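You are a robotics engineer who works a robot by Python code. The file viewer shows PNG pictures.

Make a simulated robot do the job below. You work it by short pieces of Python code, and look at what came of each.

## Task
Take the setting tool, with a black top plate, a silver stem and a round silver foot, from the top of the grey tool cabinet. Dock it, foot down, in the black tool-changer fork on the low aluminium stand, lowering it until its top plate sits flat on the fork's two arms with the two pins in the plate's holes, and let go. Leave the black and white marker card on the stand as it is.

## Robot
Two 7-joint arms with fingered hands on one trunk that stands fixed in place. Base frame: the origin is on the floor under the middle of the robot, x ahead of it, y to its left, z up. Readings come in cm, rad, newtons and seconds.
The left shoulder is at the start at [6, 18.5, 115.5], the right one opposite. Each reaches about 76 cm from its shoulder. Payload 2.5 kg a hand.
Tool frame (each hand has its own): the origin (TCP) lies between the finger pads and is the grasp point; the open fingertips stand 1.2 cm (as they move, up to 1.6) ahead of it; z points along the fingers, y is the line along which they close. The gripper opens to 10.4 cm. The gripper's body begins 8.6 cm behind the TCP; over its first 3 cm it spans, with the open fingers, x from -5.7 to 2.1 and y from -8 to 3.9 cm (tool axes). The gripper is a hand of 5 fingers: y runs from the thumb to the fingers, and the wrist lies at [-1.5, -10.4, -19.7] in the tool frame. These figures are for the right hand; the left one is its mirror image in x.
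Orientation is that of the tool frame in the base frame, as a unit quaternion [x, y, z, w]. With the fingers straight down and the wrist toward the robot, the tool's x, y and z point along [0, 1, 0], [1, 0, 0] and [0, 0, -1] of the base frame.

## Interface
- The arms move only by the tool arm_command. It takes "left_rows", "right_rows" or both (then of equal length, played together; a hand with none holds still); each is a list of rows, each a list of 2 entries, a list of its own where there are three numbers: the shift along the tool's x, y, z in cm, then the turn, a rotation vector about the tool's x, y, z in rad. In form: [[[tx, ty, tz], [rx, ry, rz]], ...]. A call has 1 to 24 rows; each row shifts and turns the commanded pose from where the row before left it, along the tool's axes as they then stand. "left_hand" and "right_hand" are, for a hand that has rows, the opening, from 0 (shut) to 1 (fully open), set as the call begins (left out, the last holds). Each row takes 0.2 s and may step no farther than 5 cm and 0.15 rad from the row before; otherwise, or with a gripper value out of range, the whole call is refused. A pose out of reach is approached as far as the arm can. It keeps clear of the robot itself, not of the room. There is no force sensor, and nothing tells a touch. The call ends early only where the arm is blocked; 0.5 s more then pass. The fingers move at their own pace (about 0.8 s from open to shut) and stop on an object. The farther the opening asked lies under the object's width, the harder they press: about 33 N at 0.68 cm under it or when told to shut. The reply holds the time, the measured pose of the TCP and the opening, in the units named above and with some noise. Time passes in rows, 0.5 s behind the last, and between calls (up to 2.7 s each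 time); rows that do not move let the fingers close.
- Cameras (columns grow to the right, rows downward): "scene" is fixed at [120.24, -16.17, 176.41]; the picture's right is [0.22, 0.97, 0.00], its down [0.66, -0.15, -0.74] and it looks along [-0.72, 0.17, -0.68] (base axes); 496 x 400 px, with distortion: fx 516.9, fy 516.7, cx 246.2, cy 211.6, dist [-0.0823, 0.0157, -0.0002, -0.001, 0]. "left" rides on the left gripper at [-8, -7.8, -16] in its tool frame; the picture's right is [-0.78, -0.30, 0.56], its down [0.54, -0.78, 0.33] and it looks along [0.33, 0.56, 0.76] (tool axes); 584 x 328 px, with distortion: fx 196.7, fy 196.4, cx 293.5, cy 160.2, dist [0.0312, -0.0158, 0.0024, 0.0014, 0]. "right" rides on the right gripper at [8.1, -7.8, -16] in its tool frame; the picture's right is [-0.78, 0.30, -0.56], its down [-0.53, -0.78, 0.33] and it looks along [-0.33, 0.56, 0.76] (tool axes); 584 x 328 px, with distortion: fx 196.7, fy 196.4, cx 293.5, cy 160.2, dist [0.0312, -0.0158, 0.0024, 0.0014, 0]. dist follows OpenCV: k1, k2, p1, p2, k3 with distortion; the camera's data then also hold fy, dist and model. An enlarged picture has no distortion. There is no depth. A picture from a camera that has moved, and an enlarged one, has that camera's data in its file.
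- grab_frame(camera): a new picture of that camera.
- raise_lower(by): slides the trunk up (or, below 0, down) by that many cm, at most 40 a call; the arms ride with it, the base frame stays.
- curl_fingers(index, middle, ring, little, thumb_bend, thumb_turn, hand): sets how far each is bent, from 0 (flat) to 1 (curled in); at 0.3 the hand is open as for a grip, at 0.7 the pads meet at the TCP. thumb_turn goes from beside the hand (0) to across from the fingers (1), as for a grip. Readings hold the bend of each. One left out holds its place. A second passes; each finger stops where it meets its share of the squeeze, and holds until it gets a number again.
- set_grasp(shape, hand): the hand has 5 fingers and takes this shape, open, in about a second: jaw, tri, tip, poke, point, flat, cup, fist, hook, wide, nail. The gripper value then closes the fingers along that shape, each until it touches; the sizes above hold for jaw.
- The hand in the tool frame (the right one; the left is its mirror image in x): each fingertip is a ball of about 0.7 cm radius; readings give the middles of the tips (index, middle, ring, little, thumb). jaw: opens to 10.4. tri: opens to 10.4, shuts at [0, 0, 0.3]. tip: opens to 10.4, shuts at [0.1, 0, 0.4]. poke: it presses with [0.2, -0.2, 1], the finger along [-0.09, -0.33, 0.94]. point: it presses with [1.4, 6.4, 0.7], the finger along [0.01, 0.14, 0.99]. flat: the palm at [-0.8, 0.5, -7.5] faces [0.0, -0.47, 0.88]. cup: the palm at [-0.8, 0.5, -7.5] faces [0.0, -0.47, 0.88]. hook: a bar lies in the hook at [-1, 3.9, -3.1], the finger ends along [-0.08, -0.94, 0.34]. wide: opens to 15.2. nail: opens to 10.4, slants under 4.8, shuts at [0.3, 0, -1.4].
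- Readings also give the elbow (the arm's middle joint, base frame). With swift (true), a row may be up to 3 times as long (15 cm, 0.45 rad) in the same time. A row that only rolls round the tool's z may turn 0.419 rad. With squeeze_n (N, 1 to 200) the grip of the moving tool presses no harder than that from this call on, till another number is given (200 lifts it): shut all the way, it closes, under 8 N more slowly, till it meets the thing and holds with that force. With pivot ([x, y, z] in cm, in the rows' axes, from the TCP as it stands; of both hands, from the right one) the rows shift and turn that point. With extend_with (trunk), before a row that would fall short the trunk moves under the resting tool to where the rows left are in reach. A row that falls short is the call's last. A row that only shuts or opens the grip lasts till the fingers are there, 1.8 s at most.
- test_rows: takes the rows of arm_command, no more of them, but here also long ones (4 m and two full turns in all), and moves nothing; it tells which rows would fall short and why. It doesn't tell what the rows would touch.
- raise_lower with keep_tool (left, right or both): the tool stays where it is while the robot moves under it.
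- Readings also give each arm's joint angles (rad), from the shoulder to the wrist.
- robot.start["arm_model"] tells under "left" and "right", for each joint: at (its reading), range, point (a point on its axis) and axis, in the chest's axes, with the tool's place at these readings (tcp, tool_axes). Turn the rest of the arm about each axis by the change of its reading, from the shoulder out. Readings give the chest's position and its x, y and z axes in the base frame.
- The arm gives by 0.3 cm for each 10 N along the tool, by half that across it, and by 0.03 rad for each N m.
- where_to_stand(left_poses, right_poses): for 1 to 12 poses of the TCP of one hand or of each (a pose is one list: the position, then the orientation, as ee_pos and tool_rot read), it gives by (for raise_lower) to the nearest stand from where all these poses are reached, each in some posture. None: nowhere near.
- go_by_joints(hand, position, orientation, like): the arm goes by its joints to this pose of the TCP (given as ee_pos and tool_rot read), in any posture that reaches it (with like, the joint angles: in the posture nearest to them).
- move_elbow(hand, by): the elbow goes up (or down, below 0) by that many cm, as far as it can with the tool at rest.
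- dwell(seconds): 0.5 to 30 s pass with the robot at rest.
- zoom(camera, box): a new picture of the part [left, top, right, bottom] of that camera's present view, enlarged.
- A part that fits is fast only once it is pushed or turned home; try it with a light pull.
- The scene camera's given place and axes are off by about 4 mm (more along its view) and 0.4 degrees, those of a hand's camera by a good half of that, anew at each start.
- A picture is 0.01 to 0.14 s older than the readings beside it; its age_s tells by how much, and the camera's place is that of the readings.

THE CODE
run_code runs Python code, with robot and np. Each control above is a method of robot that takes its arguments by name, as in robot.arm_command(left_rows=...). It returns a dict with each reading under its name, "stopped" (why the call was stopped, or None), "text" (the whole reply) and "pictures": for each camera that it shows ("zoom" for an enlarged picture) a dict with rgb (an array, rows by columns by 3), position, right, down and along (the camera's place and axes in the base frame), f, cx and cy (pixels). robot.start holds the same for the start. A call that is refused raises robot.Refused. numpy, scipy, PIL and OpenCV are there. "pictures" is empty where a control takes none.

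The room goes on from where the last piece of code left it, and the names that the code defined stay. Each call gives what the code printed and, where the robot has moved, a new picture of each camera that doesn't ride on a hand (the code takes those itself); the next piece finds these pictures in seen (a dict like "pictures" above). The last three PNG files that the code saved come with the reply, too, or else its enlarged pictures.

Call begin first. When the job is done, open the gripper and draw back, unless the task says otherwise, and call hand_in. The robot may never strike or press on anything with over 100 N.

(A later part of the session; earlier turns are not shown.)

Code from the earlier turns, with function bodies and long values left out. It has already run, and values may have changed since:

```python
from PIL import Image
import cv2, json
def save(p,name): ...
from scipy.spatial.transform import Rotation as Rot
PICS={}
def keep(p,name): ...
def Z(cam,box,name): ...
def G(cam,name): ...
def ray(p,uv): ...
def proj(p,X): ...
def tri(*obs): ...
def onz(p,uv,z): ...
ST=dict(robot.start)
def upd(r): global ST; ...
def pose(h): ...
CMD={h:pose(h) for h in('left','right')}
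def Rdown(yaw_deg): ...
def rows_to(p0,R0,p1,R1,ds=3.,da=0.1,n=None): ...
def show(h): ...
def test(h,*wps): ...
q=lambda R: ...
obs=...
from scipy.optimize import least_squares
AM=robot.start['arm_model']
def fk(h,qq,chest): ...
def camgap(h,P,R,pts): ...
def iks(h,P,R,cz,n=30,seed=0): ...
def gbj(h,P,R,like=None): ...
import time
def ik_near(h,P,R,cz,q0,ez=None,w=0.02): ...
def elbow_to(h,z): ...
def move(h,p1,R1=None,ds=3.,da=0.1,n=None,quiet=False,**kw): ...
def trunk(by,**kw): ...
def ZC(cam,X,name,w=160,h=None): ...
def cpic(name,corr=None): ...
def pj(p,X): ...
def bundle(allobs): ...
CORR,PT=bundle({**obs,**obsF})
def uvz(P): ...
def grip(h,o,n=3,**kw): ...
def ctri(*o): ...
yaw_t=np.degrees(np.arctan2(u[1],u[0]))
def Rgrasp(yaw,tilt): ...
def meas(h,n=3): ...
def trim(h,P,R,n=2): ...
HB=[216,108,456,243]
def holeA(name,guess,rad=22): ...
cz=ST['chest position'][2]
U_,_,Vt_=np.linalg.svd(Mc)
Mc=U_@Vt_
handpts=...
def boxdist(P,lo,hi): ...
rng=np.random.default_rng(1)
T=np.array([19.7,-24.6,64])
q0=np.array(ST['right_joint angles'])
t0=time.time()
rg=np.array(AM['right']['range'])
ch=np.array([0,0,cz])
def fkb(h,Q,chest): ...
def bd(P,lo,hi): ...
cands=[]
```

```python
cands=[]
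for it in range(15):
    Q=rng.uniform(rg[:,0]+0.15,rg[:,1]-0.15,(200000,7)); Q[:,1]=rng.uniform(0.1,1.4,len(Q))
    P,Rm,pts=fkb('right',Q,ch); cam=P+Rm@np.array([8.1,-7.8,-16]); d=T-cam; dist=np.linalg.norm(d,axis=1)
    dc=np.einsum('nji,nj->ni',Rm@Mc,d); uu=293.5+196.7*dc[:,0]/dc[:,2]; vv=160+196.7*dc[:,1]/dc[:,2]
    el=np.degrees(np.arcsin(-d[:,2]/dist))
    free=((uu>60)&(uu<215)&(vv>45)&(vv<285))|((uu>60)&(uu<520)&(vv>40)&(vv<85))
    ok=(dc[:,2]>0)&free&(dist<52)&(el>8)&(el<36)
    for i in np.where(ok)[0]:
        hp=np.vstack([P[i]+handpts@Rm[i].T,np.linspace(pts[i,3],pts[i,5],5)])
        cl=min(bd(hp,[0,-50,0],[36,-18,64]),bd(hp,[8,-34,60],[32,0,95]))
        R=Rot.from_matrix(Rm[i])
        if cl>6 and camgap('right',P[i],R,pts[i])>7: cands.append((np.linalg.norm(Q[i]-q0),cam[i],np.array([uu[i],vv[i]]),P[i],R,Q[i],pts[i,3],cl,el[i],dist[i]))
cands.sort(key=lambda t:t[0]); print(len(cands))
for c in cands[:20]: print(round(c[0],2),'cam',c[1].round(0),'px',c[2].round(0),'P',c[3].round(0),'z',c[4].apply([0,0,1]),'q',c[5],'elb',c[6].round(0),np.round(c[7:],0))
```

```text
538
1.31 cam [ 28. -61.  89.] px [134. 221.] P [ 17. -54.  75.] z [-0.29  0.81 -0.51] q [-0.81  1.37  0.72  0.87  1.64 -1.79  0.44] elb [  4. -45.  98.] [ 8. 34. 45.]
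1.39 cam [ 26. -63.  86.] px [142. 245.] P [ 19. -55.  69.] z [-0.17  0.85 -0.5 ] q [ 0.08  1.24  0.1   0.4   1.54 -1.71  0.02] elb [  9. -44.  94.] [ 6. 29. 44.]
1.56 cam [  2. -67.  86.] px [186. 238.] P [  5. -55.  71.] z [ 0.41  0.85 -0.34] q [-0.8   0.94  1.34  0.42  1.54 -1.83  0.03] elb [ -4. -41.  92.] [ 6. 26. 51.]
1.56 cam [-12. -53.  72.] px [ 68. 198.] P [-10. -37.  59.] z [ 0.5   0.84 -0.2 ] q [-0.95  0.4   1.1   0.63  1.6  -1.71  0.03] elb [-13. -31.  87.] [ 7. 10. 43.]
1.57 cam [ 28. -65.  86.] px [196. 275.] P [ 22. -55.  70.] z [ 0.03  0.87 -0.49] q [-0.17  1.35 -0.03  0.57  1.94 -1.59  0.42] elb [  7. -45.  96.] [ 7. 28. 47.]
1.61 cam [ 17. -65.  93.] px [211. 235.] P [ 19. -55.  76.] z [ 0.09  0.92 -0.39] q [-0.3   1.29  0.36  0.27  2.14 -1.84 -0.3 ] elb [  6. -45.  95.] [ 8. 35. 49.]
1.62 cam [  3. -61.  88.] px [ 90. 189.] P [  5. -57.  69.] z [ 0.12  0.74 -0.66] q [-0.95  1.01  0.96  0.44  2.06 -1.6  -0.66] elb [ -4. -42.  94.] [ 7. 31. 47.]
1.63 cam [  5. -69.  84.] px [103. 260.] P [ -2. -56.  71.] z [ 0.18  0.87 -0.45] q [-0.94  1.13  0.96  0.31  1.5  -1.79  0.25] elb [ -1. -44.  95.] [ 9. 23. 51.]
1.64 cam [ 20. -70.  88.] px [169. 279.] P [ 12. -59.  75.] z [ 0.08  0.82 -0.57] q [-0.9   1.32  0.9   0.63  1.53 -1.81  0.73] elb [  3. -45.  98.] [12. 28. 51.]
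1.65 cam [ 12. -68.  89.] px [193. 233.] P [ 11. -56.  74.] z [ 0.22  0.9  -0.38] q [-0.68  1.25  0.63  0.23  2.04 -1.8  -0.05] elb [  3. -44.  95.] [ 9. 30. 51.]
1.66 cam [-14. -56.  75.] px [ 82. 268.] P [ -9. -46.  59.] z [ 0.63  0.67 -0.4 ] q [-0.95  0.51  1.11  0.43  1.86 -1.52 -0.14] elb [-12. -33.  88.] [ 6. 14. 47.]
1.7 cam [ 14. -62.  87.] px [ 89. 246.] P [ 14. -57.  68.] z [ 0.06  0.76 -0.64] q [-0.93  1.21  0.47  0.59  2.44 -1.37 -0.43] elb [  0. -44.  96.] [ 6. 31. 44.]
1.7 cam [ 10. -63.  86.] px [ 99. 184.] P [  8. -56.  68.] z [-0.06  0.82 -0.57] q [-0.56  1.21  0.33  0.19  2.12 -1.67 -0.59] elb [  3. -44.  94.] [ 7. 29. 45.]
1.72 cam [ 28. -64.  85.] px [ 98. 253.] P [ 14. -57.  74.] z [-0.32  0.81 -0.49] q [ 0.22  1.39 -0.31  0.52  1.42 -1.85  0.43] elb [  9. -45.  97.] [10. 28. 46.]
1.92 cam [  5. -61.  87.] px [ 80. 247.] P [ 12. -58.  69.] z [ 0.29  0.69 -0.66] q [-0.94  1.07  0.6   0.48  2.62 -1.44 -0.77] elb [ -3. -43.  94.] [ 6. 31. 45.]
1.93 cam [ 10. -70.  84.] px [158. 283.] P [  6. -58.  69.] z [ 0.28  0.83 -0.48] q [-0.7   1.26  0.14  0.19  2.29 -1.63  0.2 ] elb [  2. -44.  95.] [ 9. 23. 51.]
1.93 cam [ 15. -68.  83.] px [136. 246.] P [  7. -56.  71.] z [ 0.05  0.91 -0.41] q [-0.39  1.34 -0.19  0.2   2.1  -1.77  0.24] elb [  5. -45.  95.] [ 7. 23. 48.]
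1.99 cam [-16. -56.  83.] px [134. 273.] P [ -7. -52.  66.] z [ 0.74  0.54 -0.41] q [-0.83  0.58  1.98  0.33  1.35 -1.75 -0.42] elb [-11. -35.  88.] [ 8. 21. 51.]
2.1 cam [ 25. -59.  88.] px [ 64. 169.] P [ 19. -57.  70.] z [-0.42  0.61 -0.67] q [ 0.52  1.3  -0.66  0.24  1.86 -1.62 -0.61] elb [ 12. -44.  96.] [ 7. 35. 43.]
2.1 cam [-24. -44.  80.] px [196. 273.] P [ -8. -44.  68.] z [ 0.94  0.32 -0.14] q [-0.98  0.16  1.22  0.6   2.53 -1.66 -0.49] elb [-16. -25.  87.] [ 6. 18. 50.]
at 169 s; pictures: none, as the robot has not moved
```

```python
Rd=Rgrasp(-88.4,7)
p,r=meas('left',2); CMD['left']=(p,r)
move('left',[20,-11,72],Rd,ds=1.5,da=0.03)
upd(robot.dwell(seconds=1))
G('left','l14')
ZC('left',PT['tip0']+[0,0,-1.5],'lp0a',97)
ZC('left',[15,-28,62],'lfa',190)
Z('scene',[85,243,168,326],'s_fork3')
c=proj(seen['scene'],pose('left')[0]+[0,0,-5]);Z('scene',[c[0]-41.5,c[1]-41.5,c[0]+41.5,c[1]+41.5],'s_t12')
Z('left',HB,'lh6'); print(holeA('lh6',(347,92)))
for n in('lp0a','lfa','s_t12'): save(PICS[n],n+'.png')
```

```text
left pos [ 19.98 -11.07  71.98] y [ 0.03 -0.99 -0.12] z [-0.01  0.12 -0.99] w 7.44 q [0.967, 0.185, -1.532, 2.187, 0.843, -1.342, 0.37] elb [28.04, 21.48, 86.9] chest [0.04, 0.11, 102.28] t 171.8
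(array([346.31,  91.09]), array([17.58, 20.52]))
at 173 s; pictures: scene, lp0a.png, lfa.png, s_t12.png
```

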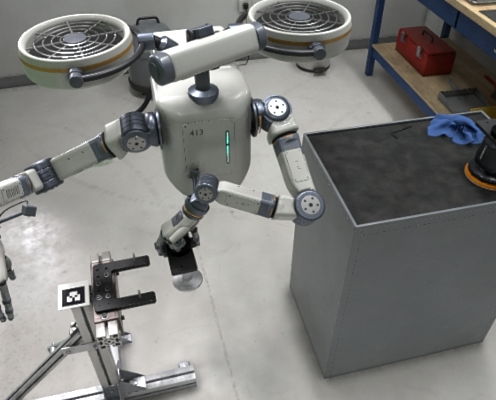

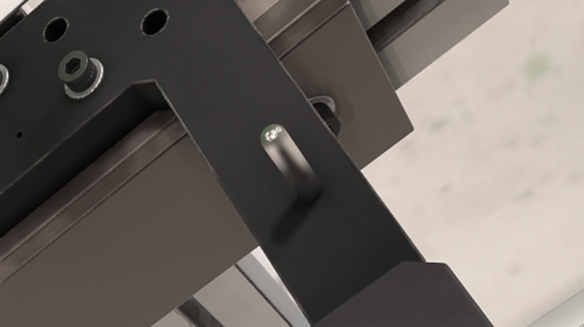

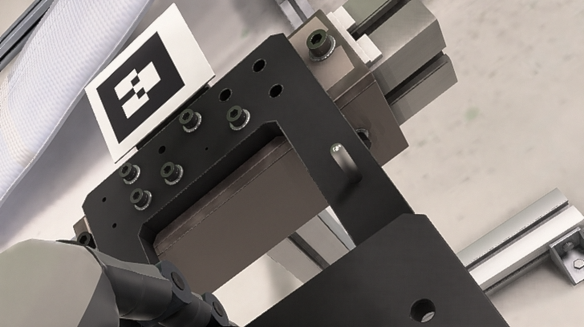

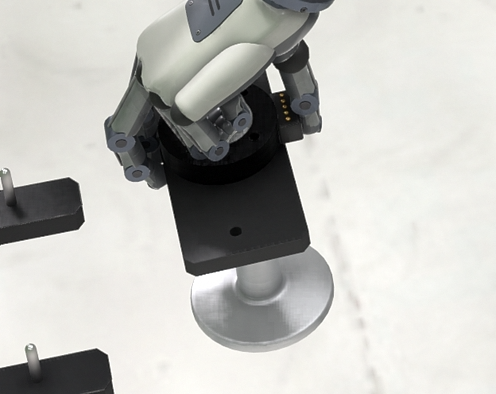

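```python
PIN=[np.array([12.62,-24.79]),np.array([26.78,-24.39])]; ZF=61.77; ZT=65.0; RP=0.3
def pin_sil(p,xy,zt=None,r=None):
    zt=ZT if zt is None else zt; r=RP if r is None else r
    d=np.r_[xy,0]-p['position']*[1,1,0]; d/=np.linalg.norm(d); n=np.array([-d[1],d[0],0])
    c=np.r_[xy,zt-r]; w=c-p['position']; w/=np.linalg.norm(w); up=np.cross(n,w); up*=np.sign(up[2])
    pts=[np.r_[xy,ZF]+r*(np.cos(a)*n-np.sin(a)*d) for a in np.linspace(np.pi,0,8)]
    pts+=[c+r*(np.cos(a)*n+np.sin(a)*up) for a in np.linspace(0,np.pi,8)]
    return np.array(pts+[pts[0]])
def crop_overlay(name,center,curves,half=40,sc=4,gam=0.7,p=None,dots=True):
    p=p or cpic(name); c=np.round(pj(p,center)).astype(int); im=PICS[name]['rgb']
    im=cv2.copyMakeBorder(im,200,200,200,200,cv2.BORDER_CONSTANT); x0,y0=c[0]-half,c[1]-half
    sub=im[y0+200:y0+200+2*half,x0+200:x0+200+2*half]; sub=(255*(sub/255.)**gam).astype(np.uint8)
    sub=cv2.resize(sub,None,fx=sc,fy=sc,interpolation=cv2.INTER_CUBIC)
    for cu in curves:
        q_=np.array([(pj(p,X)-[x0,y0]+0.5)*sc-0.5 for X in cu])
        cv2.polylines(sub,[np.round(q_*16).astype(np.int32)],False,(255,0,0),1,cv2.LINE_AA,4)
    cv2.putText(sub,name,(3,14),0,0.5,(255,255,0)); return sub
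def sheet(ims,cols,name):
    while len(ims)%cols: ims.append(np.zeros_like(ims[0]))
    Image.fromarray(np.vstack([np.hstack(ims[i:i+cols]) for i in range(0,len(ims),cols)])).save(name)
def pinsheet():
    ims=[]
    for k,names in enumerate([['lp0a','lf1','lf3','s_fork3','r2y'],['lf1','lf2','lf3','s_fork3','r2z']]):
        for n in names: ims.append(crop_overlay(n,np.r_[PIN[k],63.4],[pin_sil(cpic(n),PIN[k])],half=48 if n=='lp0a' else 32,sc=3 if n=='lp0a' else 4.5))
    sheet(ims,5,'pins.png')
pinsheet()
```

```text
at 173 s; pictures: pins.png
```

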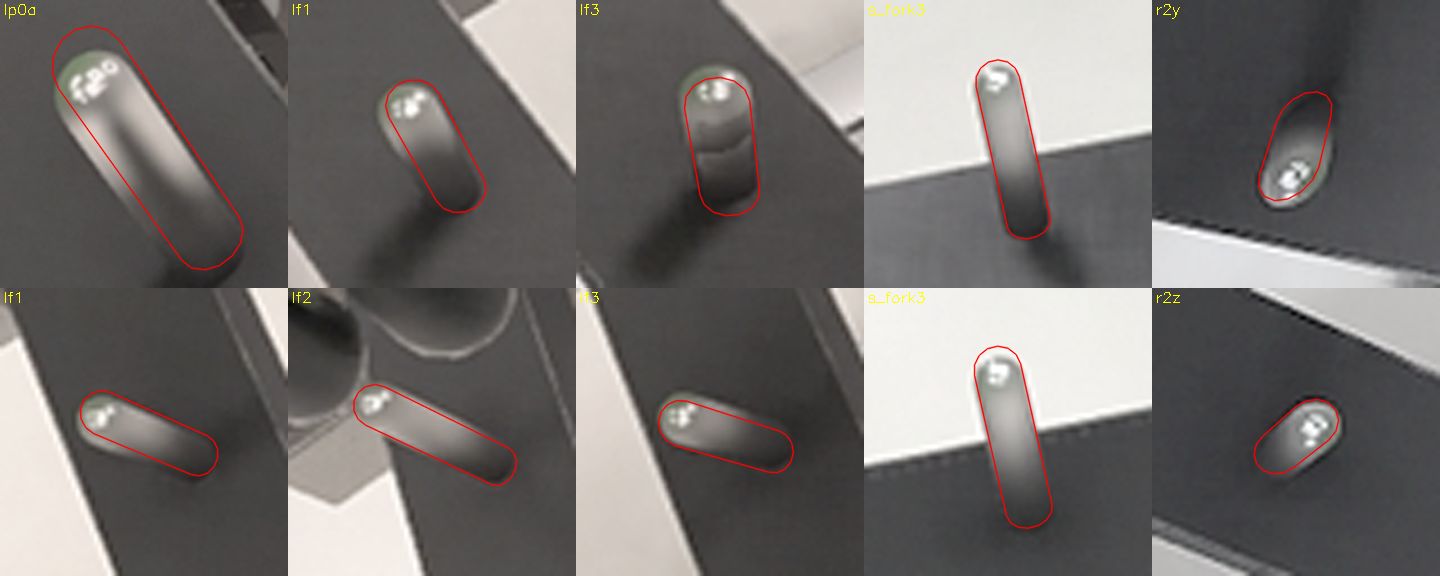

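```python
Ph=np.array([19.6,-23.65,68.0])
test('left',([19.6,-16,69],Rd),(Ph,Rd),(Ph-[0,0,4.9],Rd))
move('left',[19.6,-16,69],Rd,ds=1.0)
Z('scene',[100,225,220,335],'s_a')
move('left',Ph,Rd,ds=0.8)
upd(robot.dwell(seconds=1))
SB=[95,240,178,323]
Z('scene',SB,'s_d1'); LB=[270,70,440,190]; Z('left',LB,'ld1'); G('left','l15')
```

```text
every row is in reach
left fingertips at the last pose, as now bent (base frame): [[18.8, -28.4, 62.3], [20.6, -28.3, 62.3], [22.0, -24.0, 69.8], [23.2, -23.8, 70.3], [19.3, -19.2, 63.4]]
left pos [ 19.49 -16.15  69.16] y [ 0.03 -0.99 -0.12] z [-0.01  0.12 -0.99] w 7.43 q [0.913, 0.014, -1.597, 1.965, 0.763, -1.283, 0.358] elb [27.17, 16.87, 85.75] chest [0.04, 0.1, 102.28] t 174.4
left pos [ 19.49 -23.7   68.13] y [ 0.03 -0.99 -0.12] z [-0.01  0.12 -0.99] w 7.43 q [0.887, -0.251, -1.606, 1.62, 0.763, -1.223, 0.3] elb [25.61, 10.14, 86.06] chest [0.04, 0.1, 102.28] t 176.9
at 178 s; pictures: scene, s_d1.png, ld1.png, l15.png
```

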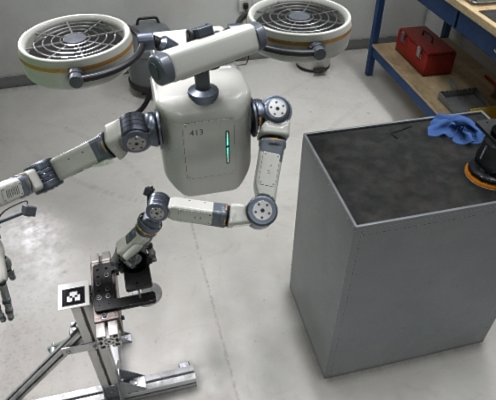

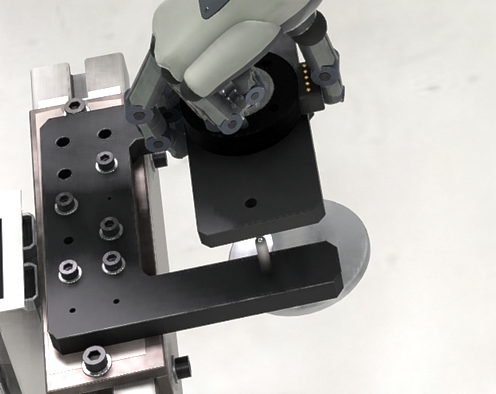

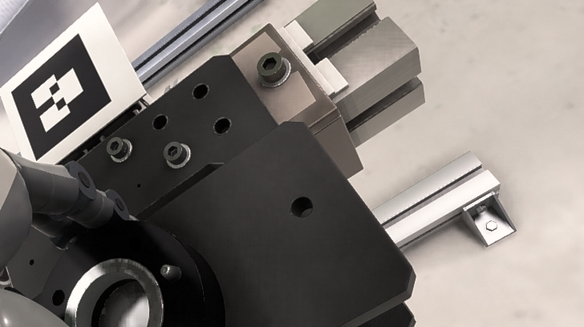

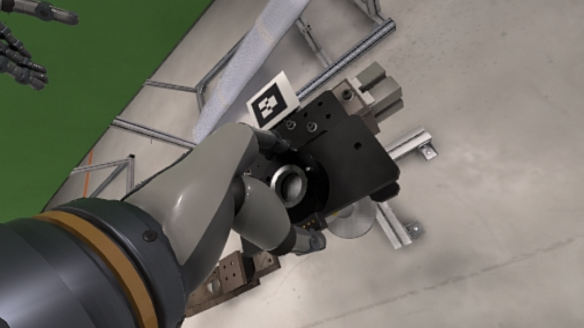

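```python
from scipy import ndimage as ndi
def circ(c,r,n=32): return np.array([np.array(c)+r*np.array([np.cos(a),np.sin(a),0]) for a in np.linspace(0,2*np.pi,n+1)])
def dens(P,step=0.08):
    out=[]
    for a,b in zip(P[:-1],P[1:]):
        n=max(1,int(np.linalg.norm(np.array(b)-a)/step)); out+=[np.array(a)+(np.array(b)-a)*i/n for i in range(n)]
    return np.array(out+[P[-1]])
def pjs(p,X):
    v=np.array(X)-p['position']; z=v@p['along']; return np.c_[p['cx']+p['f']*(v@p['right'])/z,p['cy']+p['f']*(v@p['down'])/z]
def snap(name,curve,rng_=6,p=None,off=(0,0)):
    p=p or cpic(name); g=np.log(cv2.cvtColor(PICS[name]['rgb'],cv2.COLOR_RGB2GRAY).astype(float)+8)
    gx=ndi.gaussian_filter(g,0.9,order=(0,1)); gy=ndi.gaussian_filter(g,0.9,order=(1,0))
    q_=pjs(p,curve)+off; t=np.gradient(q_,axis=0); t/=np.linalg.norm(t,axis=1)[:,None]+1e-9; n=np.c_[t[:,1],-t[:,0]]
    def sc(d):
        c=(q_+d).T[::-1]; return np.sqrt(np.abs(ndi.map_coordinates(gx,c,order=1)*n[:,0]+ndi.map_coordinates(gy,c,order=1)*n[:,1])).mean()
    best=max(((sc((a,b)),a,b) for a in np.arange(-rng_,rng_+.1,1) for b in np.arange(-rng_,rng_+.1,1)))
    best=max(((sc((best[1]+a,best[2]+b)),best[1]+a,best[2]+b) for a in np.arange(-1,1.1,.2) for b in np.arange(-1,1.1,.2)))
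    return np.array(best[1:])+off,best[0]
HS=7.12; LU=8.72; V0=-3.12; V1=3.92; CH=0.5
def toolfeat():
    f={'hA':(np.array([-HS,0,0.]),circ([-HS,0,0],0.39)),'hB':(np.array([HS,0,0.]),circ([HS,0,0],0.39))}
    for s,sn in((-1,'A'),(1,'B')):
        for vv,sv,vn in((V0,-1,'0'),(V1,1,'1')):
            f['c'+sn+vn]=(np.array([s*LU,vv,0]),dens(np.array([[s*(LU-2.2),vv,0],[s*(LU-CH),vv,0],[s*LU,vv-sv*CH,0],[s*LU,vv-sv*2.2,0]])))
    for i,a in enumerate((45,135,225,315)):
        c=np.array([2.62*np.cos(np.radians(a)),0.39+2.62*np.sin(np.radians(a)),1.74]); f['rh%d'%i]=(c,circ(c,0.33))
    f['ringo']=(np.array([0,0.39,1.8]),circ([0,0.39,1.8],1.95,64))
    return f
TF=toolfeat()
Rt0=Rot.from_euler('z',yaw_t,degrees=True); Ct0=np.array([19.0,59.37,93.21])
def tw(X,C_,R_): return R_.apply(X)+C_
ims=[]
for n,ks in {'l10z':['hA','hB','cA0','cA1','cB0','cB1','ringo'],'s_t4':['hA','hB','cA0','cA1','cB0','cB1','ringo'],'l12z':['hA','cA1']}.items():
    for k in ks:
        cu=tw(TF[k][1],Ct0,Rt0); d,s=snap(n,cu,4); X=tw(TF[k][0],Ct0,Rt0)
        print(n,k,d,round(s,2),Rt0.inv().apply(onz(cpic(n),pj(cpic(n),X)+d,X[2])-X))
        ims.append(crop_overlay(n,X,[cu],half=50 if k=='ringo' else 25,sc=2 if k=='ringo' else 4))
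sheet(ims,7,'tf.png')
```

```text
l10z hA [-1.8 -0.4] 0.54 [ 0.07 -0.01  0.  ]
l10z hB [-1.8 -0.4] 0.64 [ 0.12 -0.01  0.  ]
l10z cA0 [-1.6 -1.2] 0.43 [ 0.06 -0.05  0.  ]
l10z cA1 [-1.6  0.8] 0.47 [0.05 0.04 0.  ]
l10z cB0 [-2.  -1.2] 0.64 [ 0.15 -0.06  0.  ]
l10z cB1 [-2.6  0.8] 0.53 [0.16 0.06 0.  ]
l10z ringo [-2.8 -2.4] 0.47 [ 0.15 -0.09  0.  ]
s_t4 hA [-0.6 -0.2] 0.66 [-0.04 -0.    0.  ]
s_t4 hB [-0.2  0.2] 0.67 [-0.   -0.03  0.  ]
s_t4 cA0 [-1.4  0.4] 0.49 [-0.04 -0.09  0.  ]
s_t4 cA1 [-0.2 -0.6] 0.27 [-0.04  0.05  0.  ]
s_t4 cB0 [-0.4  1.2] 0.5 [ 0.03 -0.12  0.  ]
s_t4 cB1 [0.8 0.2] 0.35 [0.04 0.01 0.  ]
s_t4 ringo [-0.4  0.8] 0.47 [ 0.02 -0.09  0.  ]
l12z hA [ 0.2 -0.8] 0.51 [-0.02 -0.02  0.  ]
l12z cA1 [ 0.8 -0.4] 0.42 [-0.03  0.    0.  ]
at 178 s; pictures: tf.png
```

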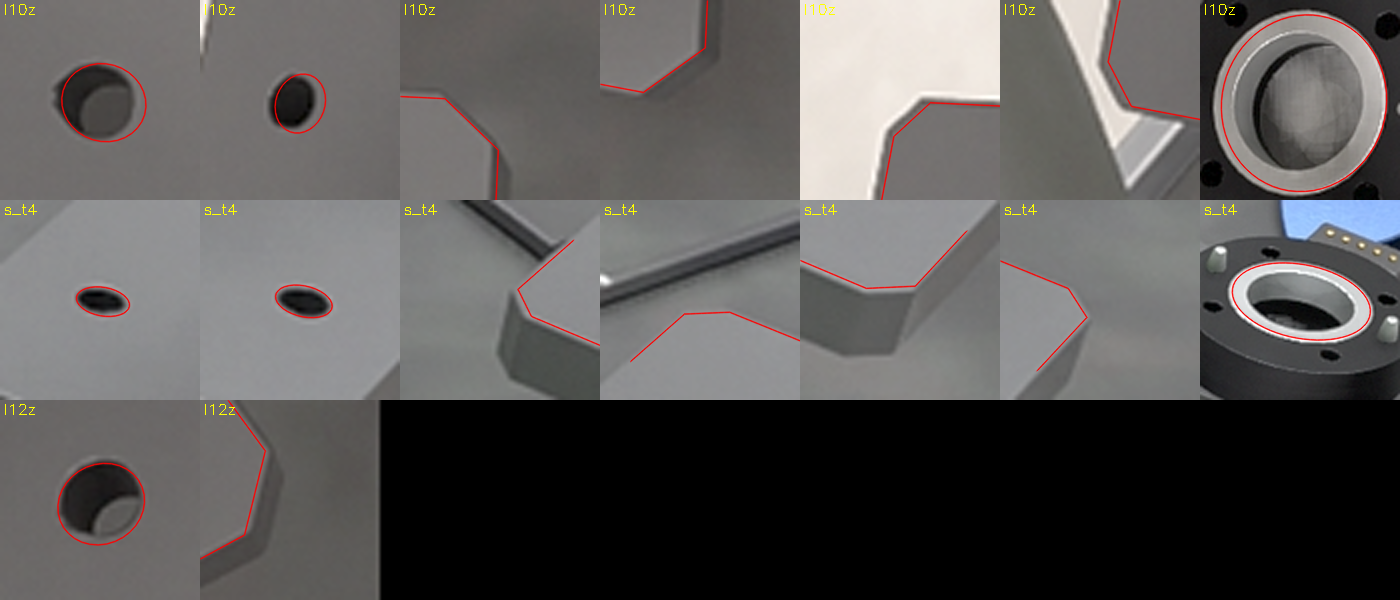

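```python
HS=7.13; LU=8.74; V0=-3.18; V1=3.97; TF=toolfeat()
PT['h6']=ctri(('lf1',(281,32)),('lf2',(292,46)),('lf3',(279,32)),('s_fork2',(112,160)),('r2y',(352,257)))[0]
HR={'h1':.17,'h2':.17,'h3':.27,'h4':.38,'h5':.38,'h6':.38}
vis={'lf1':'123456P Q','lf2':'23456P Q','lf3':'123456P Q','lfa':'123456P','lp0a':'46P','r2y':'123456PQ','r2z':'123Q','r3z':'12Q','s_fork2':'123456PQ','s_fork3':'123456PQ','ld1':'456'}
def fork_obs(vis):
    ob={}
    for n,s in vis.items():
        p=cpic(n)
        for ch_ in s.replace(' ',''):
            if ch_ in 'PQ':
                k='PQ'.index(ch_); cu=dens(pin_sil(p,PIN[k],r=0.32)[7:16].tolist() and np.vstack([pin_sil(p,PIN[k],r=0.32)[[7]]*0.5+pin_sil(p,PIN[k],r=0.32)[[8]]*0.5,pin_sil(p,PIN[k],r=0.32)[8:16],pin_sil(p,PIN[k],r=0.32)[[15]]*0.5+pin_sil(p,PIN[k],r=0.32)[[0]]*0.5]),0.05)
                X=np.r_[PIN[k],ZT-0.32]; key='pin%d'%k
            else: key='h'+ch_; X=PT[key]; cu=circ(X,HR[key])
            d,sc=snap(n,cu,8 if n in('lp0a','ld1','lfa') else 4); ob.setdefault(key,[]).append((n,pj(p,X)+d))
            ims.append(crop_overlay(n,X,[np.array([onz(p,q_+d,Y[2]) for q_,Y in zip(pjs(p,cu),cu)])],half=25,sc=2.4))
    return ob
ims=[]; FO=fork_obs(vis); sheet(ims,12,'fo.png')
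CORR2,PT2=bundle({**obs,**FO})
for c in CORR2: print(c,CORR2[c][:3],np.degrees(CORR2[c][3:]))
for k in PT2: print(k,PT2[k])
print(np.linalg.norm(PT2['hA']-PT2['hB']),np.linalg.norm(PT2['pin0']-PT2['pin1']))
```

```text
rms 0.406770126300817
l [-0.04  0.19 -0.07] [0.06 0.13 0.29]
r [ 0.03 -0.01 -0.17] [-0.03  0.1  -0.03]
s [-0.02  0.13  0.04] [-0.07  0.23  0.22]
hA [17.64 47.78 93.2 ]
hB [29.48 55.82 93.24]
ringc [23.25 52.13 95.01]
gold_mid [21.07 55.46 94.9 ]
rh1 [22.84 49.56 94.95]
rh2 [25.91 51.64 94.94]
rh3 [23.83 54.65 94.96]
rh4 [20.79 52.63 94.94]
h1 [ 27.11 -33.21  61.62]
h2 [ 27.18 -35.72  61.63]
h3 [ 21.87 -35.83  61.62]
h4 [ 13.81 -33.43  61.59]
h5 [ 13.89 -35.99  61.6 ]
h6 [ 16.54 -35.93  61.61]
pin0 [ 12.6  -24.89  64.4 ]
pin1 [ 26.89 -24.46  64.38]
14.316446132504284 14.303644985111777
at 178 s; pictures: fo.png
```

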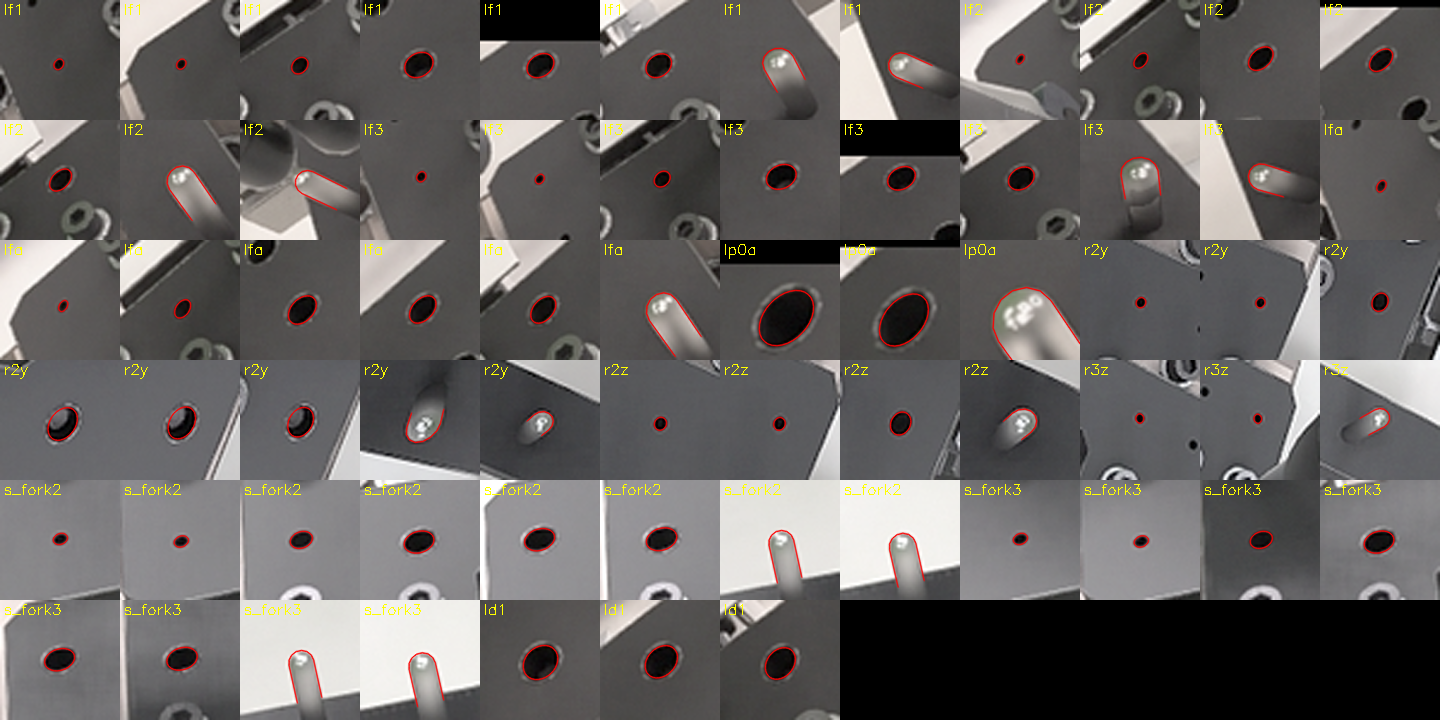

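```python
CORR,PT=CORR2,PT2
HS=7.155; LU=8.77; V0=-3.19; V1=3.98; TF=toolfeat()
PIN=[PT['pin0'][:2],PT['pin1'][:2]]; ZF=61.61; ZT=64.71
FC=(PIN[0]+PIN[1])/2; FY=np.degrees(np.arctan2(*(PIN[1]-PIN[0])[::-1])); print(FC,FY)
def arc(c,r,a0,a1,n=50): return np.array([np.array(c)+r*np.array([np.cos(a),np.sin(a),0]) for a in np.radians(np.linspace(a0,a1,n))])
A2=ctri(('l10z',(456.5,178)),('s_t4',(141,113)),('l9y',(406,133.5)))[0];B2=ctri(('l10z',(163,146.5)),('s_t4',(366,206)),('l9y',(94.5,268.5)))[0]
Ct0=(A2+B2)/2; Rt0=Rot.from_euler('z',np.arctan2(*(B2-A2)[1::-1]))
ims=[]
for n in('s_t4','l12z','l11z'):
    cs=[tw(circ([0,0.39,-13.4],r,64),Ct0,Rt0) for r in(4.0,)]
    ims.append(crop_overlay(n,tw([0,0.39,-13.4],Ct0,Rt0),cs,half=85,sc=2.5))
sheet(ims,3,'foot.png')
```

```text
[ 19.74 -24.67] 1.756489716998679
at 178 s; pictures: foot.png
```

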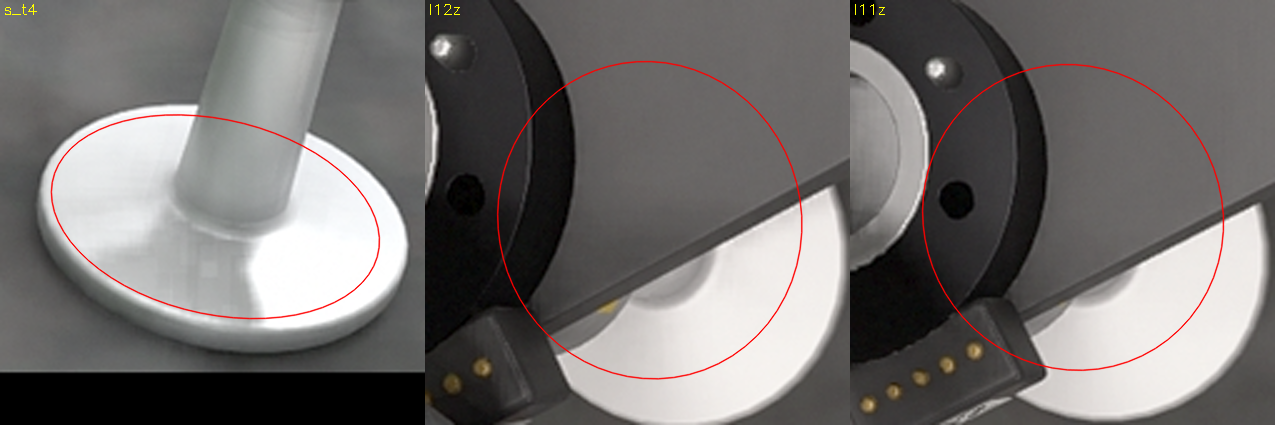

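```python
picks={'s_t4':[(185,105),(39,195),(407,235),(230,328),(100,120),(360,165)],'l12z':[(833-425,187),(847-425,270),(780-425,385),(680-425,424),(575-425,400)],'l11z':[(1260-850,205),(1268-850,265),(1220-850,375),(1110-850,421),(1020-850,400)]}
pk={}
for n in picks:
    c=np.round(pj(cpic(n),tw([0,0.39,-13.4],Ct0,Rt0)))-85; pk[n]=[c+(np.array(k)+.5)/2.5-.5 for k in picks[n]]
def ff(x):
    e=[]
    for n in pk:
        p=cpic(n)
        for k in pk[n]:
            X=Rt0.inv().apply(onz(p,k,Ct0[2]+x[2])-Ct0); e.append(np.hypot(X[0]-x[0],X[1]-x[1])-x[3])
    return e
s=least_squares(ff,[0,.39,-13.4,4.5]);print(s.x,s.fun); FOOT=s.x
TF['footL']=(FOOT[:3],arc(FOOT[:3],FOOT[3],75,165))
TF['footS']=(FOOT[:3],arc(FOOT[:3],FOOT[3],60,150))
TOOL={'C':None,'R':None}
def livefit(ln,sn,C0,R0,lfe=('hA','cA0','cA1','ringo'),sfe=('hB','cB0','cB1'),ffe=('h4','h5','h6'),extra=None,rng_=7,show_=True):
    pl=cpic(ln); ps=cpic(sn); O=[]; ims=[]
    def add(n,p,key,X,cu,isfork,Xm,w):
        d,sc=snap(n,cu,rng_); O.append((n,key,isfork,Xm,pj(p,X)+d,w))
        ims.append(crop_overlay(n,X if not key.startswith('foot') else cu[len(cu)//2],[np.array([onz(p,q_+d,Y[2]) for q_,Y in zip(pjs(p,cu),cu)])],half=30 if key[0] in'hc' else 60,sc=3 if key[0] in'hc' else 1.5))
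    for k in ffe: add(ln,pl,k,PT[k],circ(PT[k],HR[k]),True,PT[k],0.5)
    for n,p,ks in [(ln,pl,lfe),(sn,ps,sfe)]+(extra or []):
        for k in ks: add(n,p,k,tw(TF[k][0],C0,R0),tw(TF[k][1],C0,R0),False,TF[k][0],{'h':0.5,'c':0.8,'r':2,'f':1.5}[k[0]])
    def f(x):
        C_=C0+x[:3];R_=Rot.from_rotvec(x[3:6])*R0; cc=dict(CORR); cc['l']=CORR['l']+x[6:12]; e=[]
        cp={n:cpic(n,cc) for n in {o[0] for o in O}}
        for n,key,isf,Xm,uv,w in O: e+=list((pj(cp[n],Xm if isf else tw(Xm,C_,R_))-uv)/w)
        return np.r_[e,x[6:9]/0.08,x[9:12]/0.002,x[:3]/1.0,x[3:6]/0.05]
    s=least_squares(f,np.zeros(12),loss='soft_l1',f_scale=1.5); x=s.x; C_=C0+x[:3];R_=Rot.from_rotvec(x[3:6])*R0
    cov=np.linalg.inv(s.jac.T@s.jac)
    print('res',{o[0][0]+o[1]:(s.fun[2*i:2*i+2]*o[5]).round(1).tolist() for i,o in enumerate(O)})
    a,b=tw([-HS,0,0],C_,R_),tw([HS,0,0],C_,R_); au,bu=tw([-HS,0,-1.1],C_,R_),tw([HS,0,-1.1],C_,R_)
    print('C',C_,'rpy',R_.as_euler('xyz',degrees=True),'sd',np.sqrt(np.diag(cov))[:3],np.degrees(np.sqrt(np.diag(cov))[3:6]),'cam',x[6:9],np.degrees(x[9:12]))
    print('A-pin0',au[:2]-PIN[0],'B-pin1',bu[:2]-PIN[1],'underside z',au[2].round(2),bu[2].round(2))
    if show_: sheet(ims,7,'live.png')
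    return C_,R_
Z('left',HB,'lh7')
Ph_,Rh_=pose('left')
C0=Ph_+[0.1,-0.93,-0.42]; R0=Rot.from_euler('z',1.6,degrees=True)
Cf,Rf=livefit('ld1','s_d1',C0,R0,lfe=('hA','cA0','cA1'),sfe=('hB','cB0','cB1','footS'),extra=[('lh7',cpic('lh7'),('hA','ringo','footL'))])
```

```text
[  0.     1.16 -13.94   4.51] [-0.03  0.04 -0.02 -0.09 -0.05 -0.04  0.01  0.03 -0.18 -0.12  0.15  0.03  0.06  0.08  0.06  0.07]
res {'lh4': [0.1, -0.0], 'lh5': [-0.0, -0.1], 'lh6': [0.1, 0.0], 'lhA': [0.4, 0.3], 'lcA0': [0.1, -0.5], 'lcA1': [-3.3, -4.6], 'shB': [0.2, -0.2], 'scB0': [-0.0, 0.1], 'scB1': [-0.4, 0.3], 'sfootS': [-0.2, -2.7], 'lringo': [-3.3, 3.2], 'lfootL': [-1.0, -0.4]}
C [ 19.47 -24.69  67.64] rpy [2.47 0.36 1.47] sd [0.03 0.03 0.06] [0.27 0.31 0.2 ] cam [0.01 0.   0.09] [ 0.02 -0.    0.01]
A-pin0 [-0.29  0.06] B-pin1 [-0.28 -0.01] underside z 66.59 66.5
at 178 s; pictures: lh7.png, live.png
```

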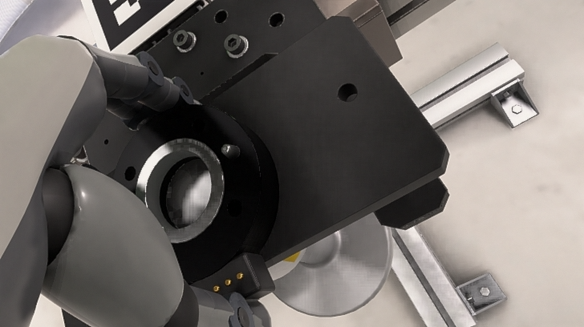

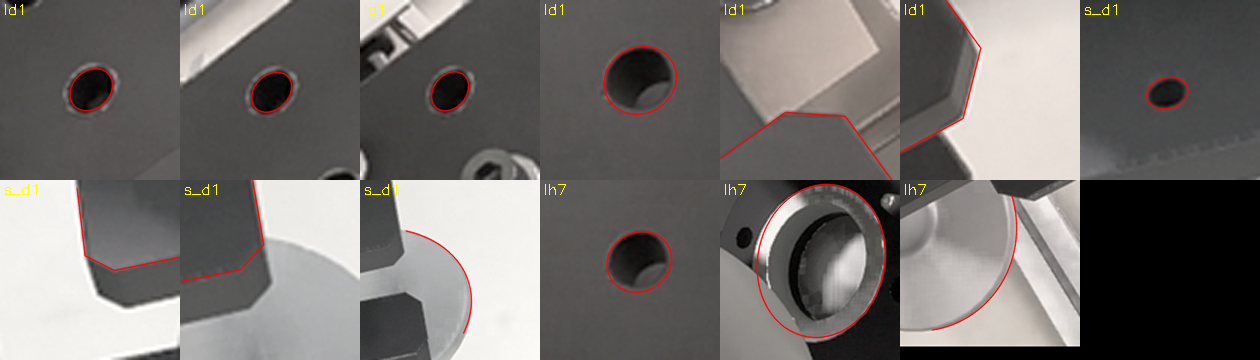

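```python
TF['cA1']=(np.array([-LU,V1,-1.1]),TF['cA1'][1]+[0,0,-1.1])
TF['cB0b']=(np.array([LU,V0,-1.1]),dens(np.array([[LU-CH,V0,-1.1],[LU,V0+CH,-1.1],[LU,V0+2.5,-1.1]])))
c=np.array([0,0.39,1.85]); TF['ringo']=(c,arc(c,2.02,95,330,60))
ims=[]
for n,ks in {'l12z':['hA','cA1','ringo','footL'],'l11z':['hA','cA0','cA1','ringo','footL'],'s_t4':['cB0','cB0b']}.items():
    for k in ks:
        p=cpic(n); cu=tw(TF[k][1],Ct0,Rt0); d,s_=snap(n,cu,5); X=tw(TF[k][0],Ct0,Rt0); print(n,k,d)
        ims.append(crop_overlay(n,cu[len(cu)//2] if k[0]=='f' else X,[np.array([onz(p,q_+d,Y[2]) for q_,Y in zip(pjs(p,cu),cu)])],half=60,sc=1.5))
sheet(ims,6,'tf.png')
def fitnow(tag,C0,R0):
    Z('scene',SB,'s_d'+tag); Z('left',LB,'ld'+tag); Z('left',HB,'lh_'+tag)
    return livefit('ld'+tag,'s_d'+tag,C0,R0,lfe=('hA','cA0'),sfe=('hB','cB0','cB1'),extra=[('lh_'+tag,cpic('lh_'+tag),('hA','cA1','ringo','footL'))],rng_=5)
Cf,Rf=fitnow('1b',Cf,Rf)
```

```text
l12z hA [-0.2 -0.6]
l12z cA1 [ 1.  -1.2]
l12z ringo [ 1.  -1.6]
l12z footL [ 0.4 -0.2]
l11z hA [1. 2.]
l11z cA0 [0.8 2. ]
l11z cA1 [-1.  -2.4]
l11z ringo [1.8 1.2]
l11z footL [1.  0.8]
s_t4 cB0 [-0.6  0.2]
s_t4 cB0b [-0.8  0.8]
res {'lh4': [-0.0, 0.1], 'lh5': [-0.1, 0.0], 'lh6': [0.1, 0.1], 'lhA': [0.3, -0.3], 'lcA0': [-0.0, 0.0], 'shB': [0.2, -0.0], 'scB0': [0.2, -0.0], 'scB1': [-0.2, 0.4], 'lcA1': [-0.9, 0.6], 'lringo': [-1.3, 0.7], 'lfootL': [-0.1, 0.4]}
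C [ 19.45 -24.73  67.57] rpy [ 2.71 -0.01  1.73] sd [0.02 0.03 0.05] [0.35 0.29 0.17] cam [-0.   -0.01  0.02] [-0.02  0.    0.03]
A-pin0 [-0.29 -0.  ] B-pin1 [-0.29 -0.01] underside z 66.47 66.47
at 178 s; pictures: ld1b.png, lh_1b.png, live.png
```

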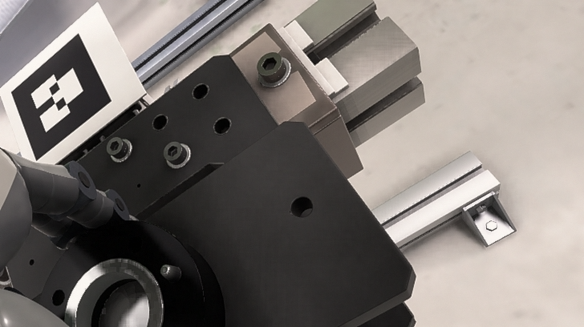

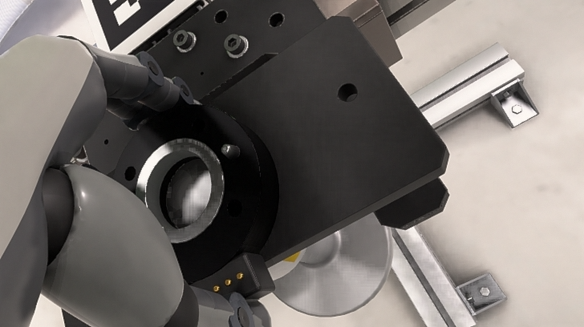

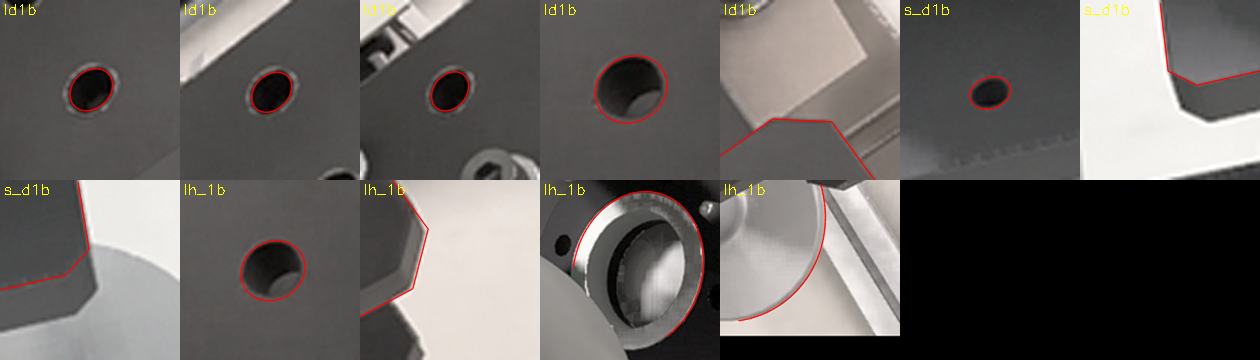

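```python
RT=Rot.from_euler('z',FY,degrees=True)
def servo(Cf,Rf,z,gain=1.0,rot=True,ds=0.4):
    Ct=np.r_[FC,z]; dR=Rot.from_rotvec((RT*Rf.inv()).as_rotvec()*(gain if rot else 0)); dC=(Ct-Cf)*[gain,gain,1]
    p0,R0=CMD['left']; p1=Cf+dC+dR.apply(p0-Cf)
    move('left',p1,dR*R0,ds=ds,da=0.012)
    upd(robot.dwell(seconds=0.7))
    return Cf+dC,dR*Rf
Cg,Rg_=servo(Cf,Rf,66.4)
Cf,Rf=fitnow('2',Cg,Rg_); print(ST['left_fingertips'])
save(PICS['s_d2'],'s_d2.png')
```

```text
left pos [ 20.  -23.6  66.9] y [ 0.03 -1.   -0.07] z [-0.    0.07 -1.  ] w 7.43 q [0.86, -0.208, -1.621, 1.627, 0.723, -1.15, 0.286] elb [25.47, 11.02, 85.2] chest [0.05, 0.09, 102.28] t 178.9
res {'lh4': [0.1, 0.0], 'lh5': [-0.2, 0.1], 'lh6': [-0.0, -0.1], 'lhA': [0.2, -0.2], 'lcA0': [0.3, -0.2], 'shB': [0.2, -0.0], 'scB0': [0.2, 0.2], 'scB1': [-0.0, 0.1], 'lcA1': [-1.4, 0.5], 'lringo': [-1.4, 0.2], 'lfootL': [-0.2, 0.1]}
C [ 19.83 -24.74  66.44] rpy [ 0.43 -0.17  1.69] sd [0.02 0.03 0.05] [0.35 0.29 0.19] cam [-0.07 -0.12  0.02] [ 0.07 -0.07  0.02]
A-pin0 [ 0.09 -0.05] B-pin1 [ 0.09 -0.07] underside z 65.31 65.36
[[-0.88, 4.74, 0.39], [0.87, 4.79, 0.41], [2.57, -0.4, -6.63], [3.64, -0.58, -7.12], [0.03, -4.48, 0.34]]
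at 180 s; pictures: scene, lh_2.png, live.png, s_d2.png
```

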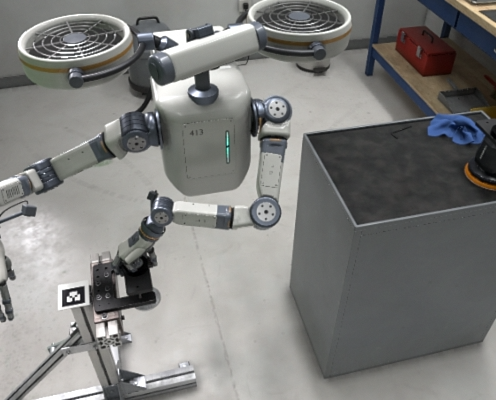

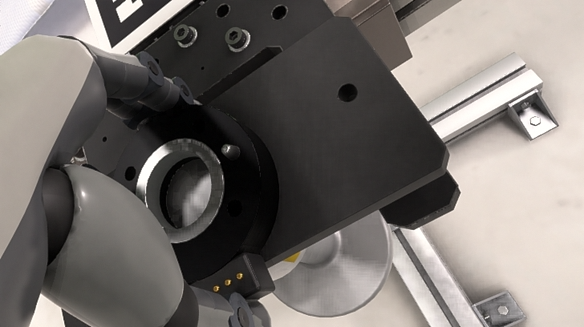

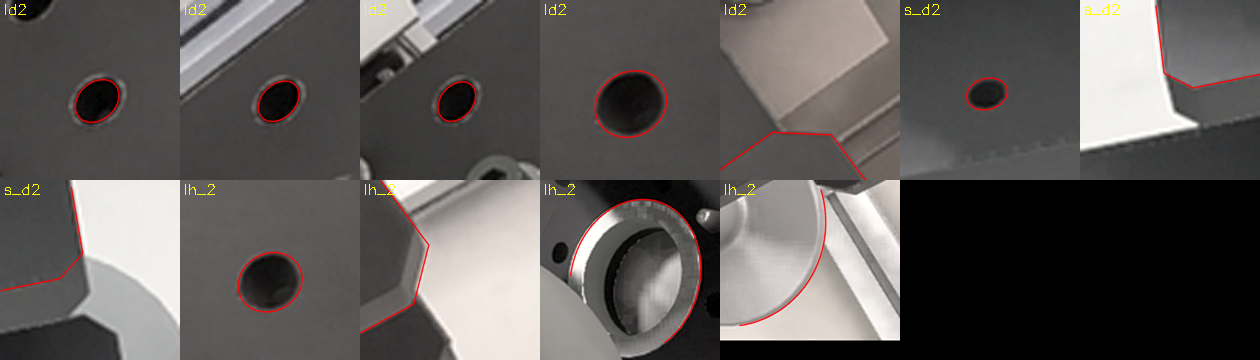

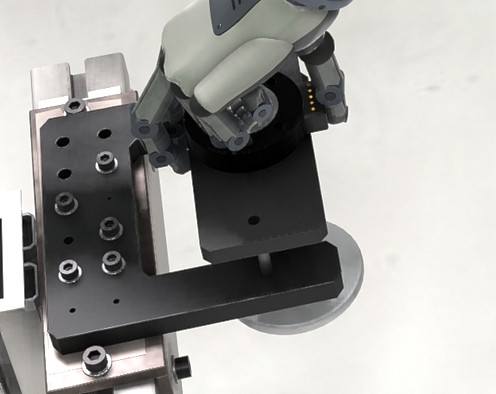

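```python
Cg,Rg_=servo(Cf,Rf,65.9,gain=0.8)
Cf,Rf=fitnow('3',Cg,Rg_); print(ST['left_fingertips'],holeA('lh_3',(347,92)))
Z('left',[335,125,385,160],'lhole3')
```

```text
left pos [ 19.8  -23.56  66.33] y [ 0.03 -1.   -0.07] z [-0.    0.07 -1.  ] w 7.43 q [0.808, -0.195, -1.59, 1.634, 0.689, -1.169, 0.248] elb [24.8, 11.14, 83.84] chest [-0.06, 0.07, 101.87] t 180.4
res {'lh4': [0.2, 0.2], 'lh5': [-0.1, 0.0], 'lh6': [-0.0, 0.1], 'lhA': [0.3, -0.2], 'lcA0': [0.2, -0.3], 'shB': [0.1, 0.1], 'scB0': [0.1, 0.0], 'scB1': [0.3, 0.2], 'lcA1': [-1.1, 0.6], 'lringo': [-1.5, 0.9], 'lfootL': [-0.6, 0.8]}
C [ 19.76 -24.63  65.88] rpy [-0.07  0.07  1.74] sd [0.02 0.03 0.05] [0.36 0.3  0.18] cam [ 0.01 -0.    0.  ] [-0.03 -0.    0.05]
A-pin0 [0.01 0.05] B-pin1 [0.01 0.04] underside z 64.79 64.77
[[-0.88, 4.74, 0.39], [0.87, 4.79, 0.41], [2.57, -0.4, -6.63], [3.64, -0.58, -7.12], [0.03, -4.48, 0.34]] (array([347.23,  92.3 ]), array([17.63, 19.79]))
at 181 s; pictures: scene, lh_3.png, live.png, lhole3.png
```

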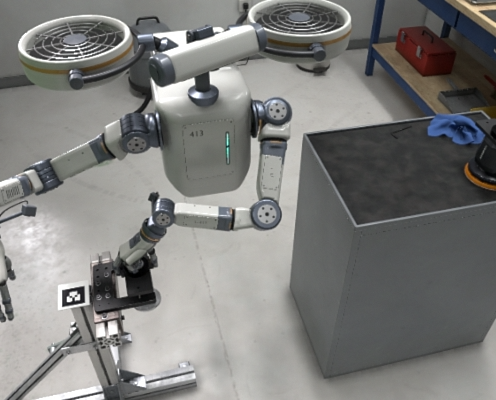

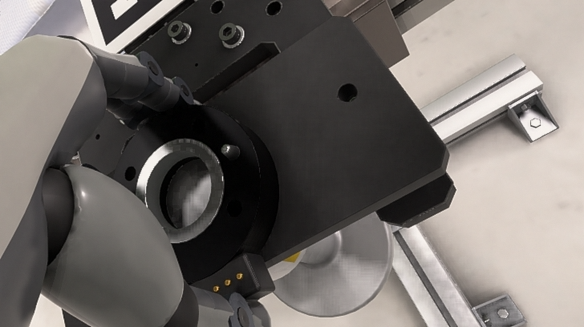

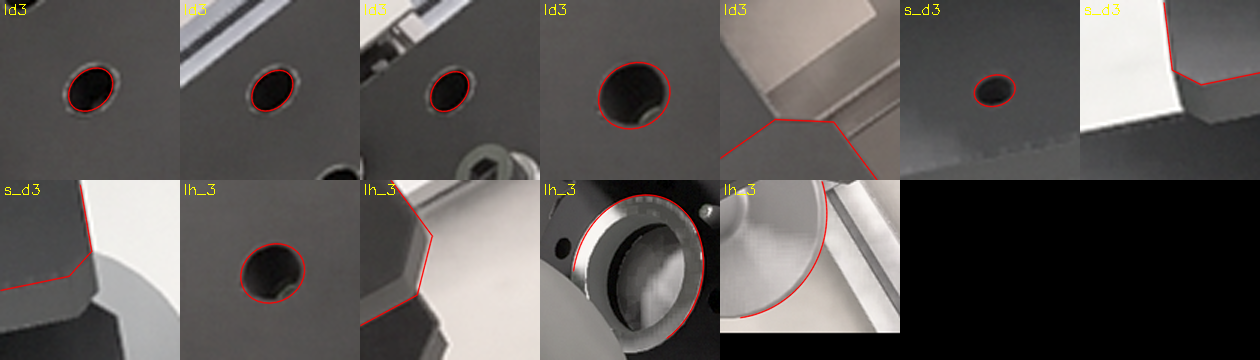

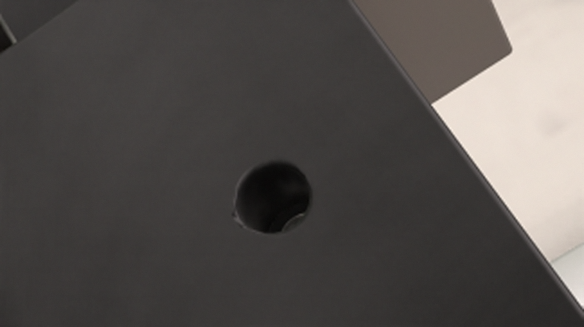

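```python
Cg,Rg_=servo(Cf,Rf,65.3,gain=0.6,rot=False,ds=0.15)
Cf,Rf=fitnow('4',Cg,Rg_); print(ST['left_fingertips'],holeA('lh_4',(347,92)))
Z('left',[335,125,385,160],'lhole4')
save(PICS['lh_4'],'lh_4.png');save(PICS['s_d4'],'s_d4.png')
```

```text
left pos [ 19.81 -23.67  65.81] y [ 0.03 -1.   -0.07] z [-0.    0.07 -1.  ] w 7.39 q [0.799, -0.195, -1.6, 1.62, 0.682, -1.154, 0.244] elb [24.78, 11.15, 83.62] chest [-0.06, 0.07, 101.88] t 182.2
res {'lh4': [-0.0, 0.2], 'lh5': [-0.1, -0.1], 'lh6': [-0.1, 0.0], 'lhA': [0.1, -0.2], 'lcA0': [0.1, -0.4], 'shB': [0.1, 0.1], 'scB0': [0.2, -0.1], 'scB1': [0.1, 0.3], 'lcA1': [-0.7, 0.5], 'lringo': [-1.7, 0.8], 'lfootL': [-1.0, 1.2]}
C [ 19.77 -24.67  65.24] rpy [-0.06 -0.19  1.86] sd [0.02 0.03 0.05] [0.39 0.31 0.19] cam [-0.07 -0.1  -0.03] [ 0.03 -0.08  0.02]
A-pin0 [ 0.02 -0.01] B-pin1 [0.03 0.02] underside z 64.12 64.16
[[-0.88, 4.74, 0.39], [0.87, 4.79, 0.41], [2.57, -0.4, -6.63], [3.64, -0.58, -7.12], [0.03, -4.48, 0.34]] (array([347.61,  92.89]), array([17.71, 20.19]))
at 183 s; pictures: scene, lhole4.png, lh_4.png, s_d4.png
```

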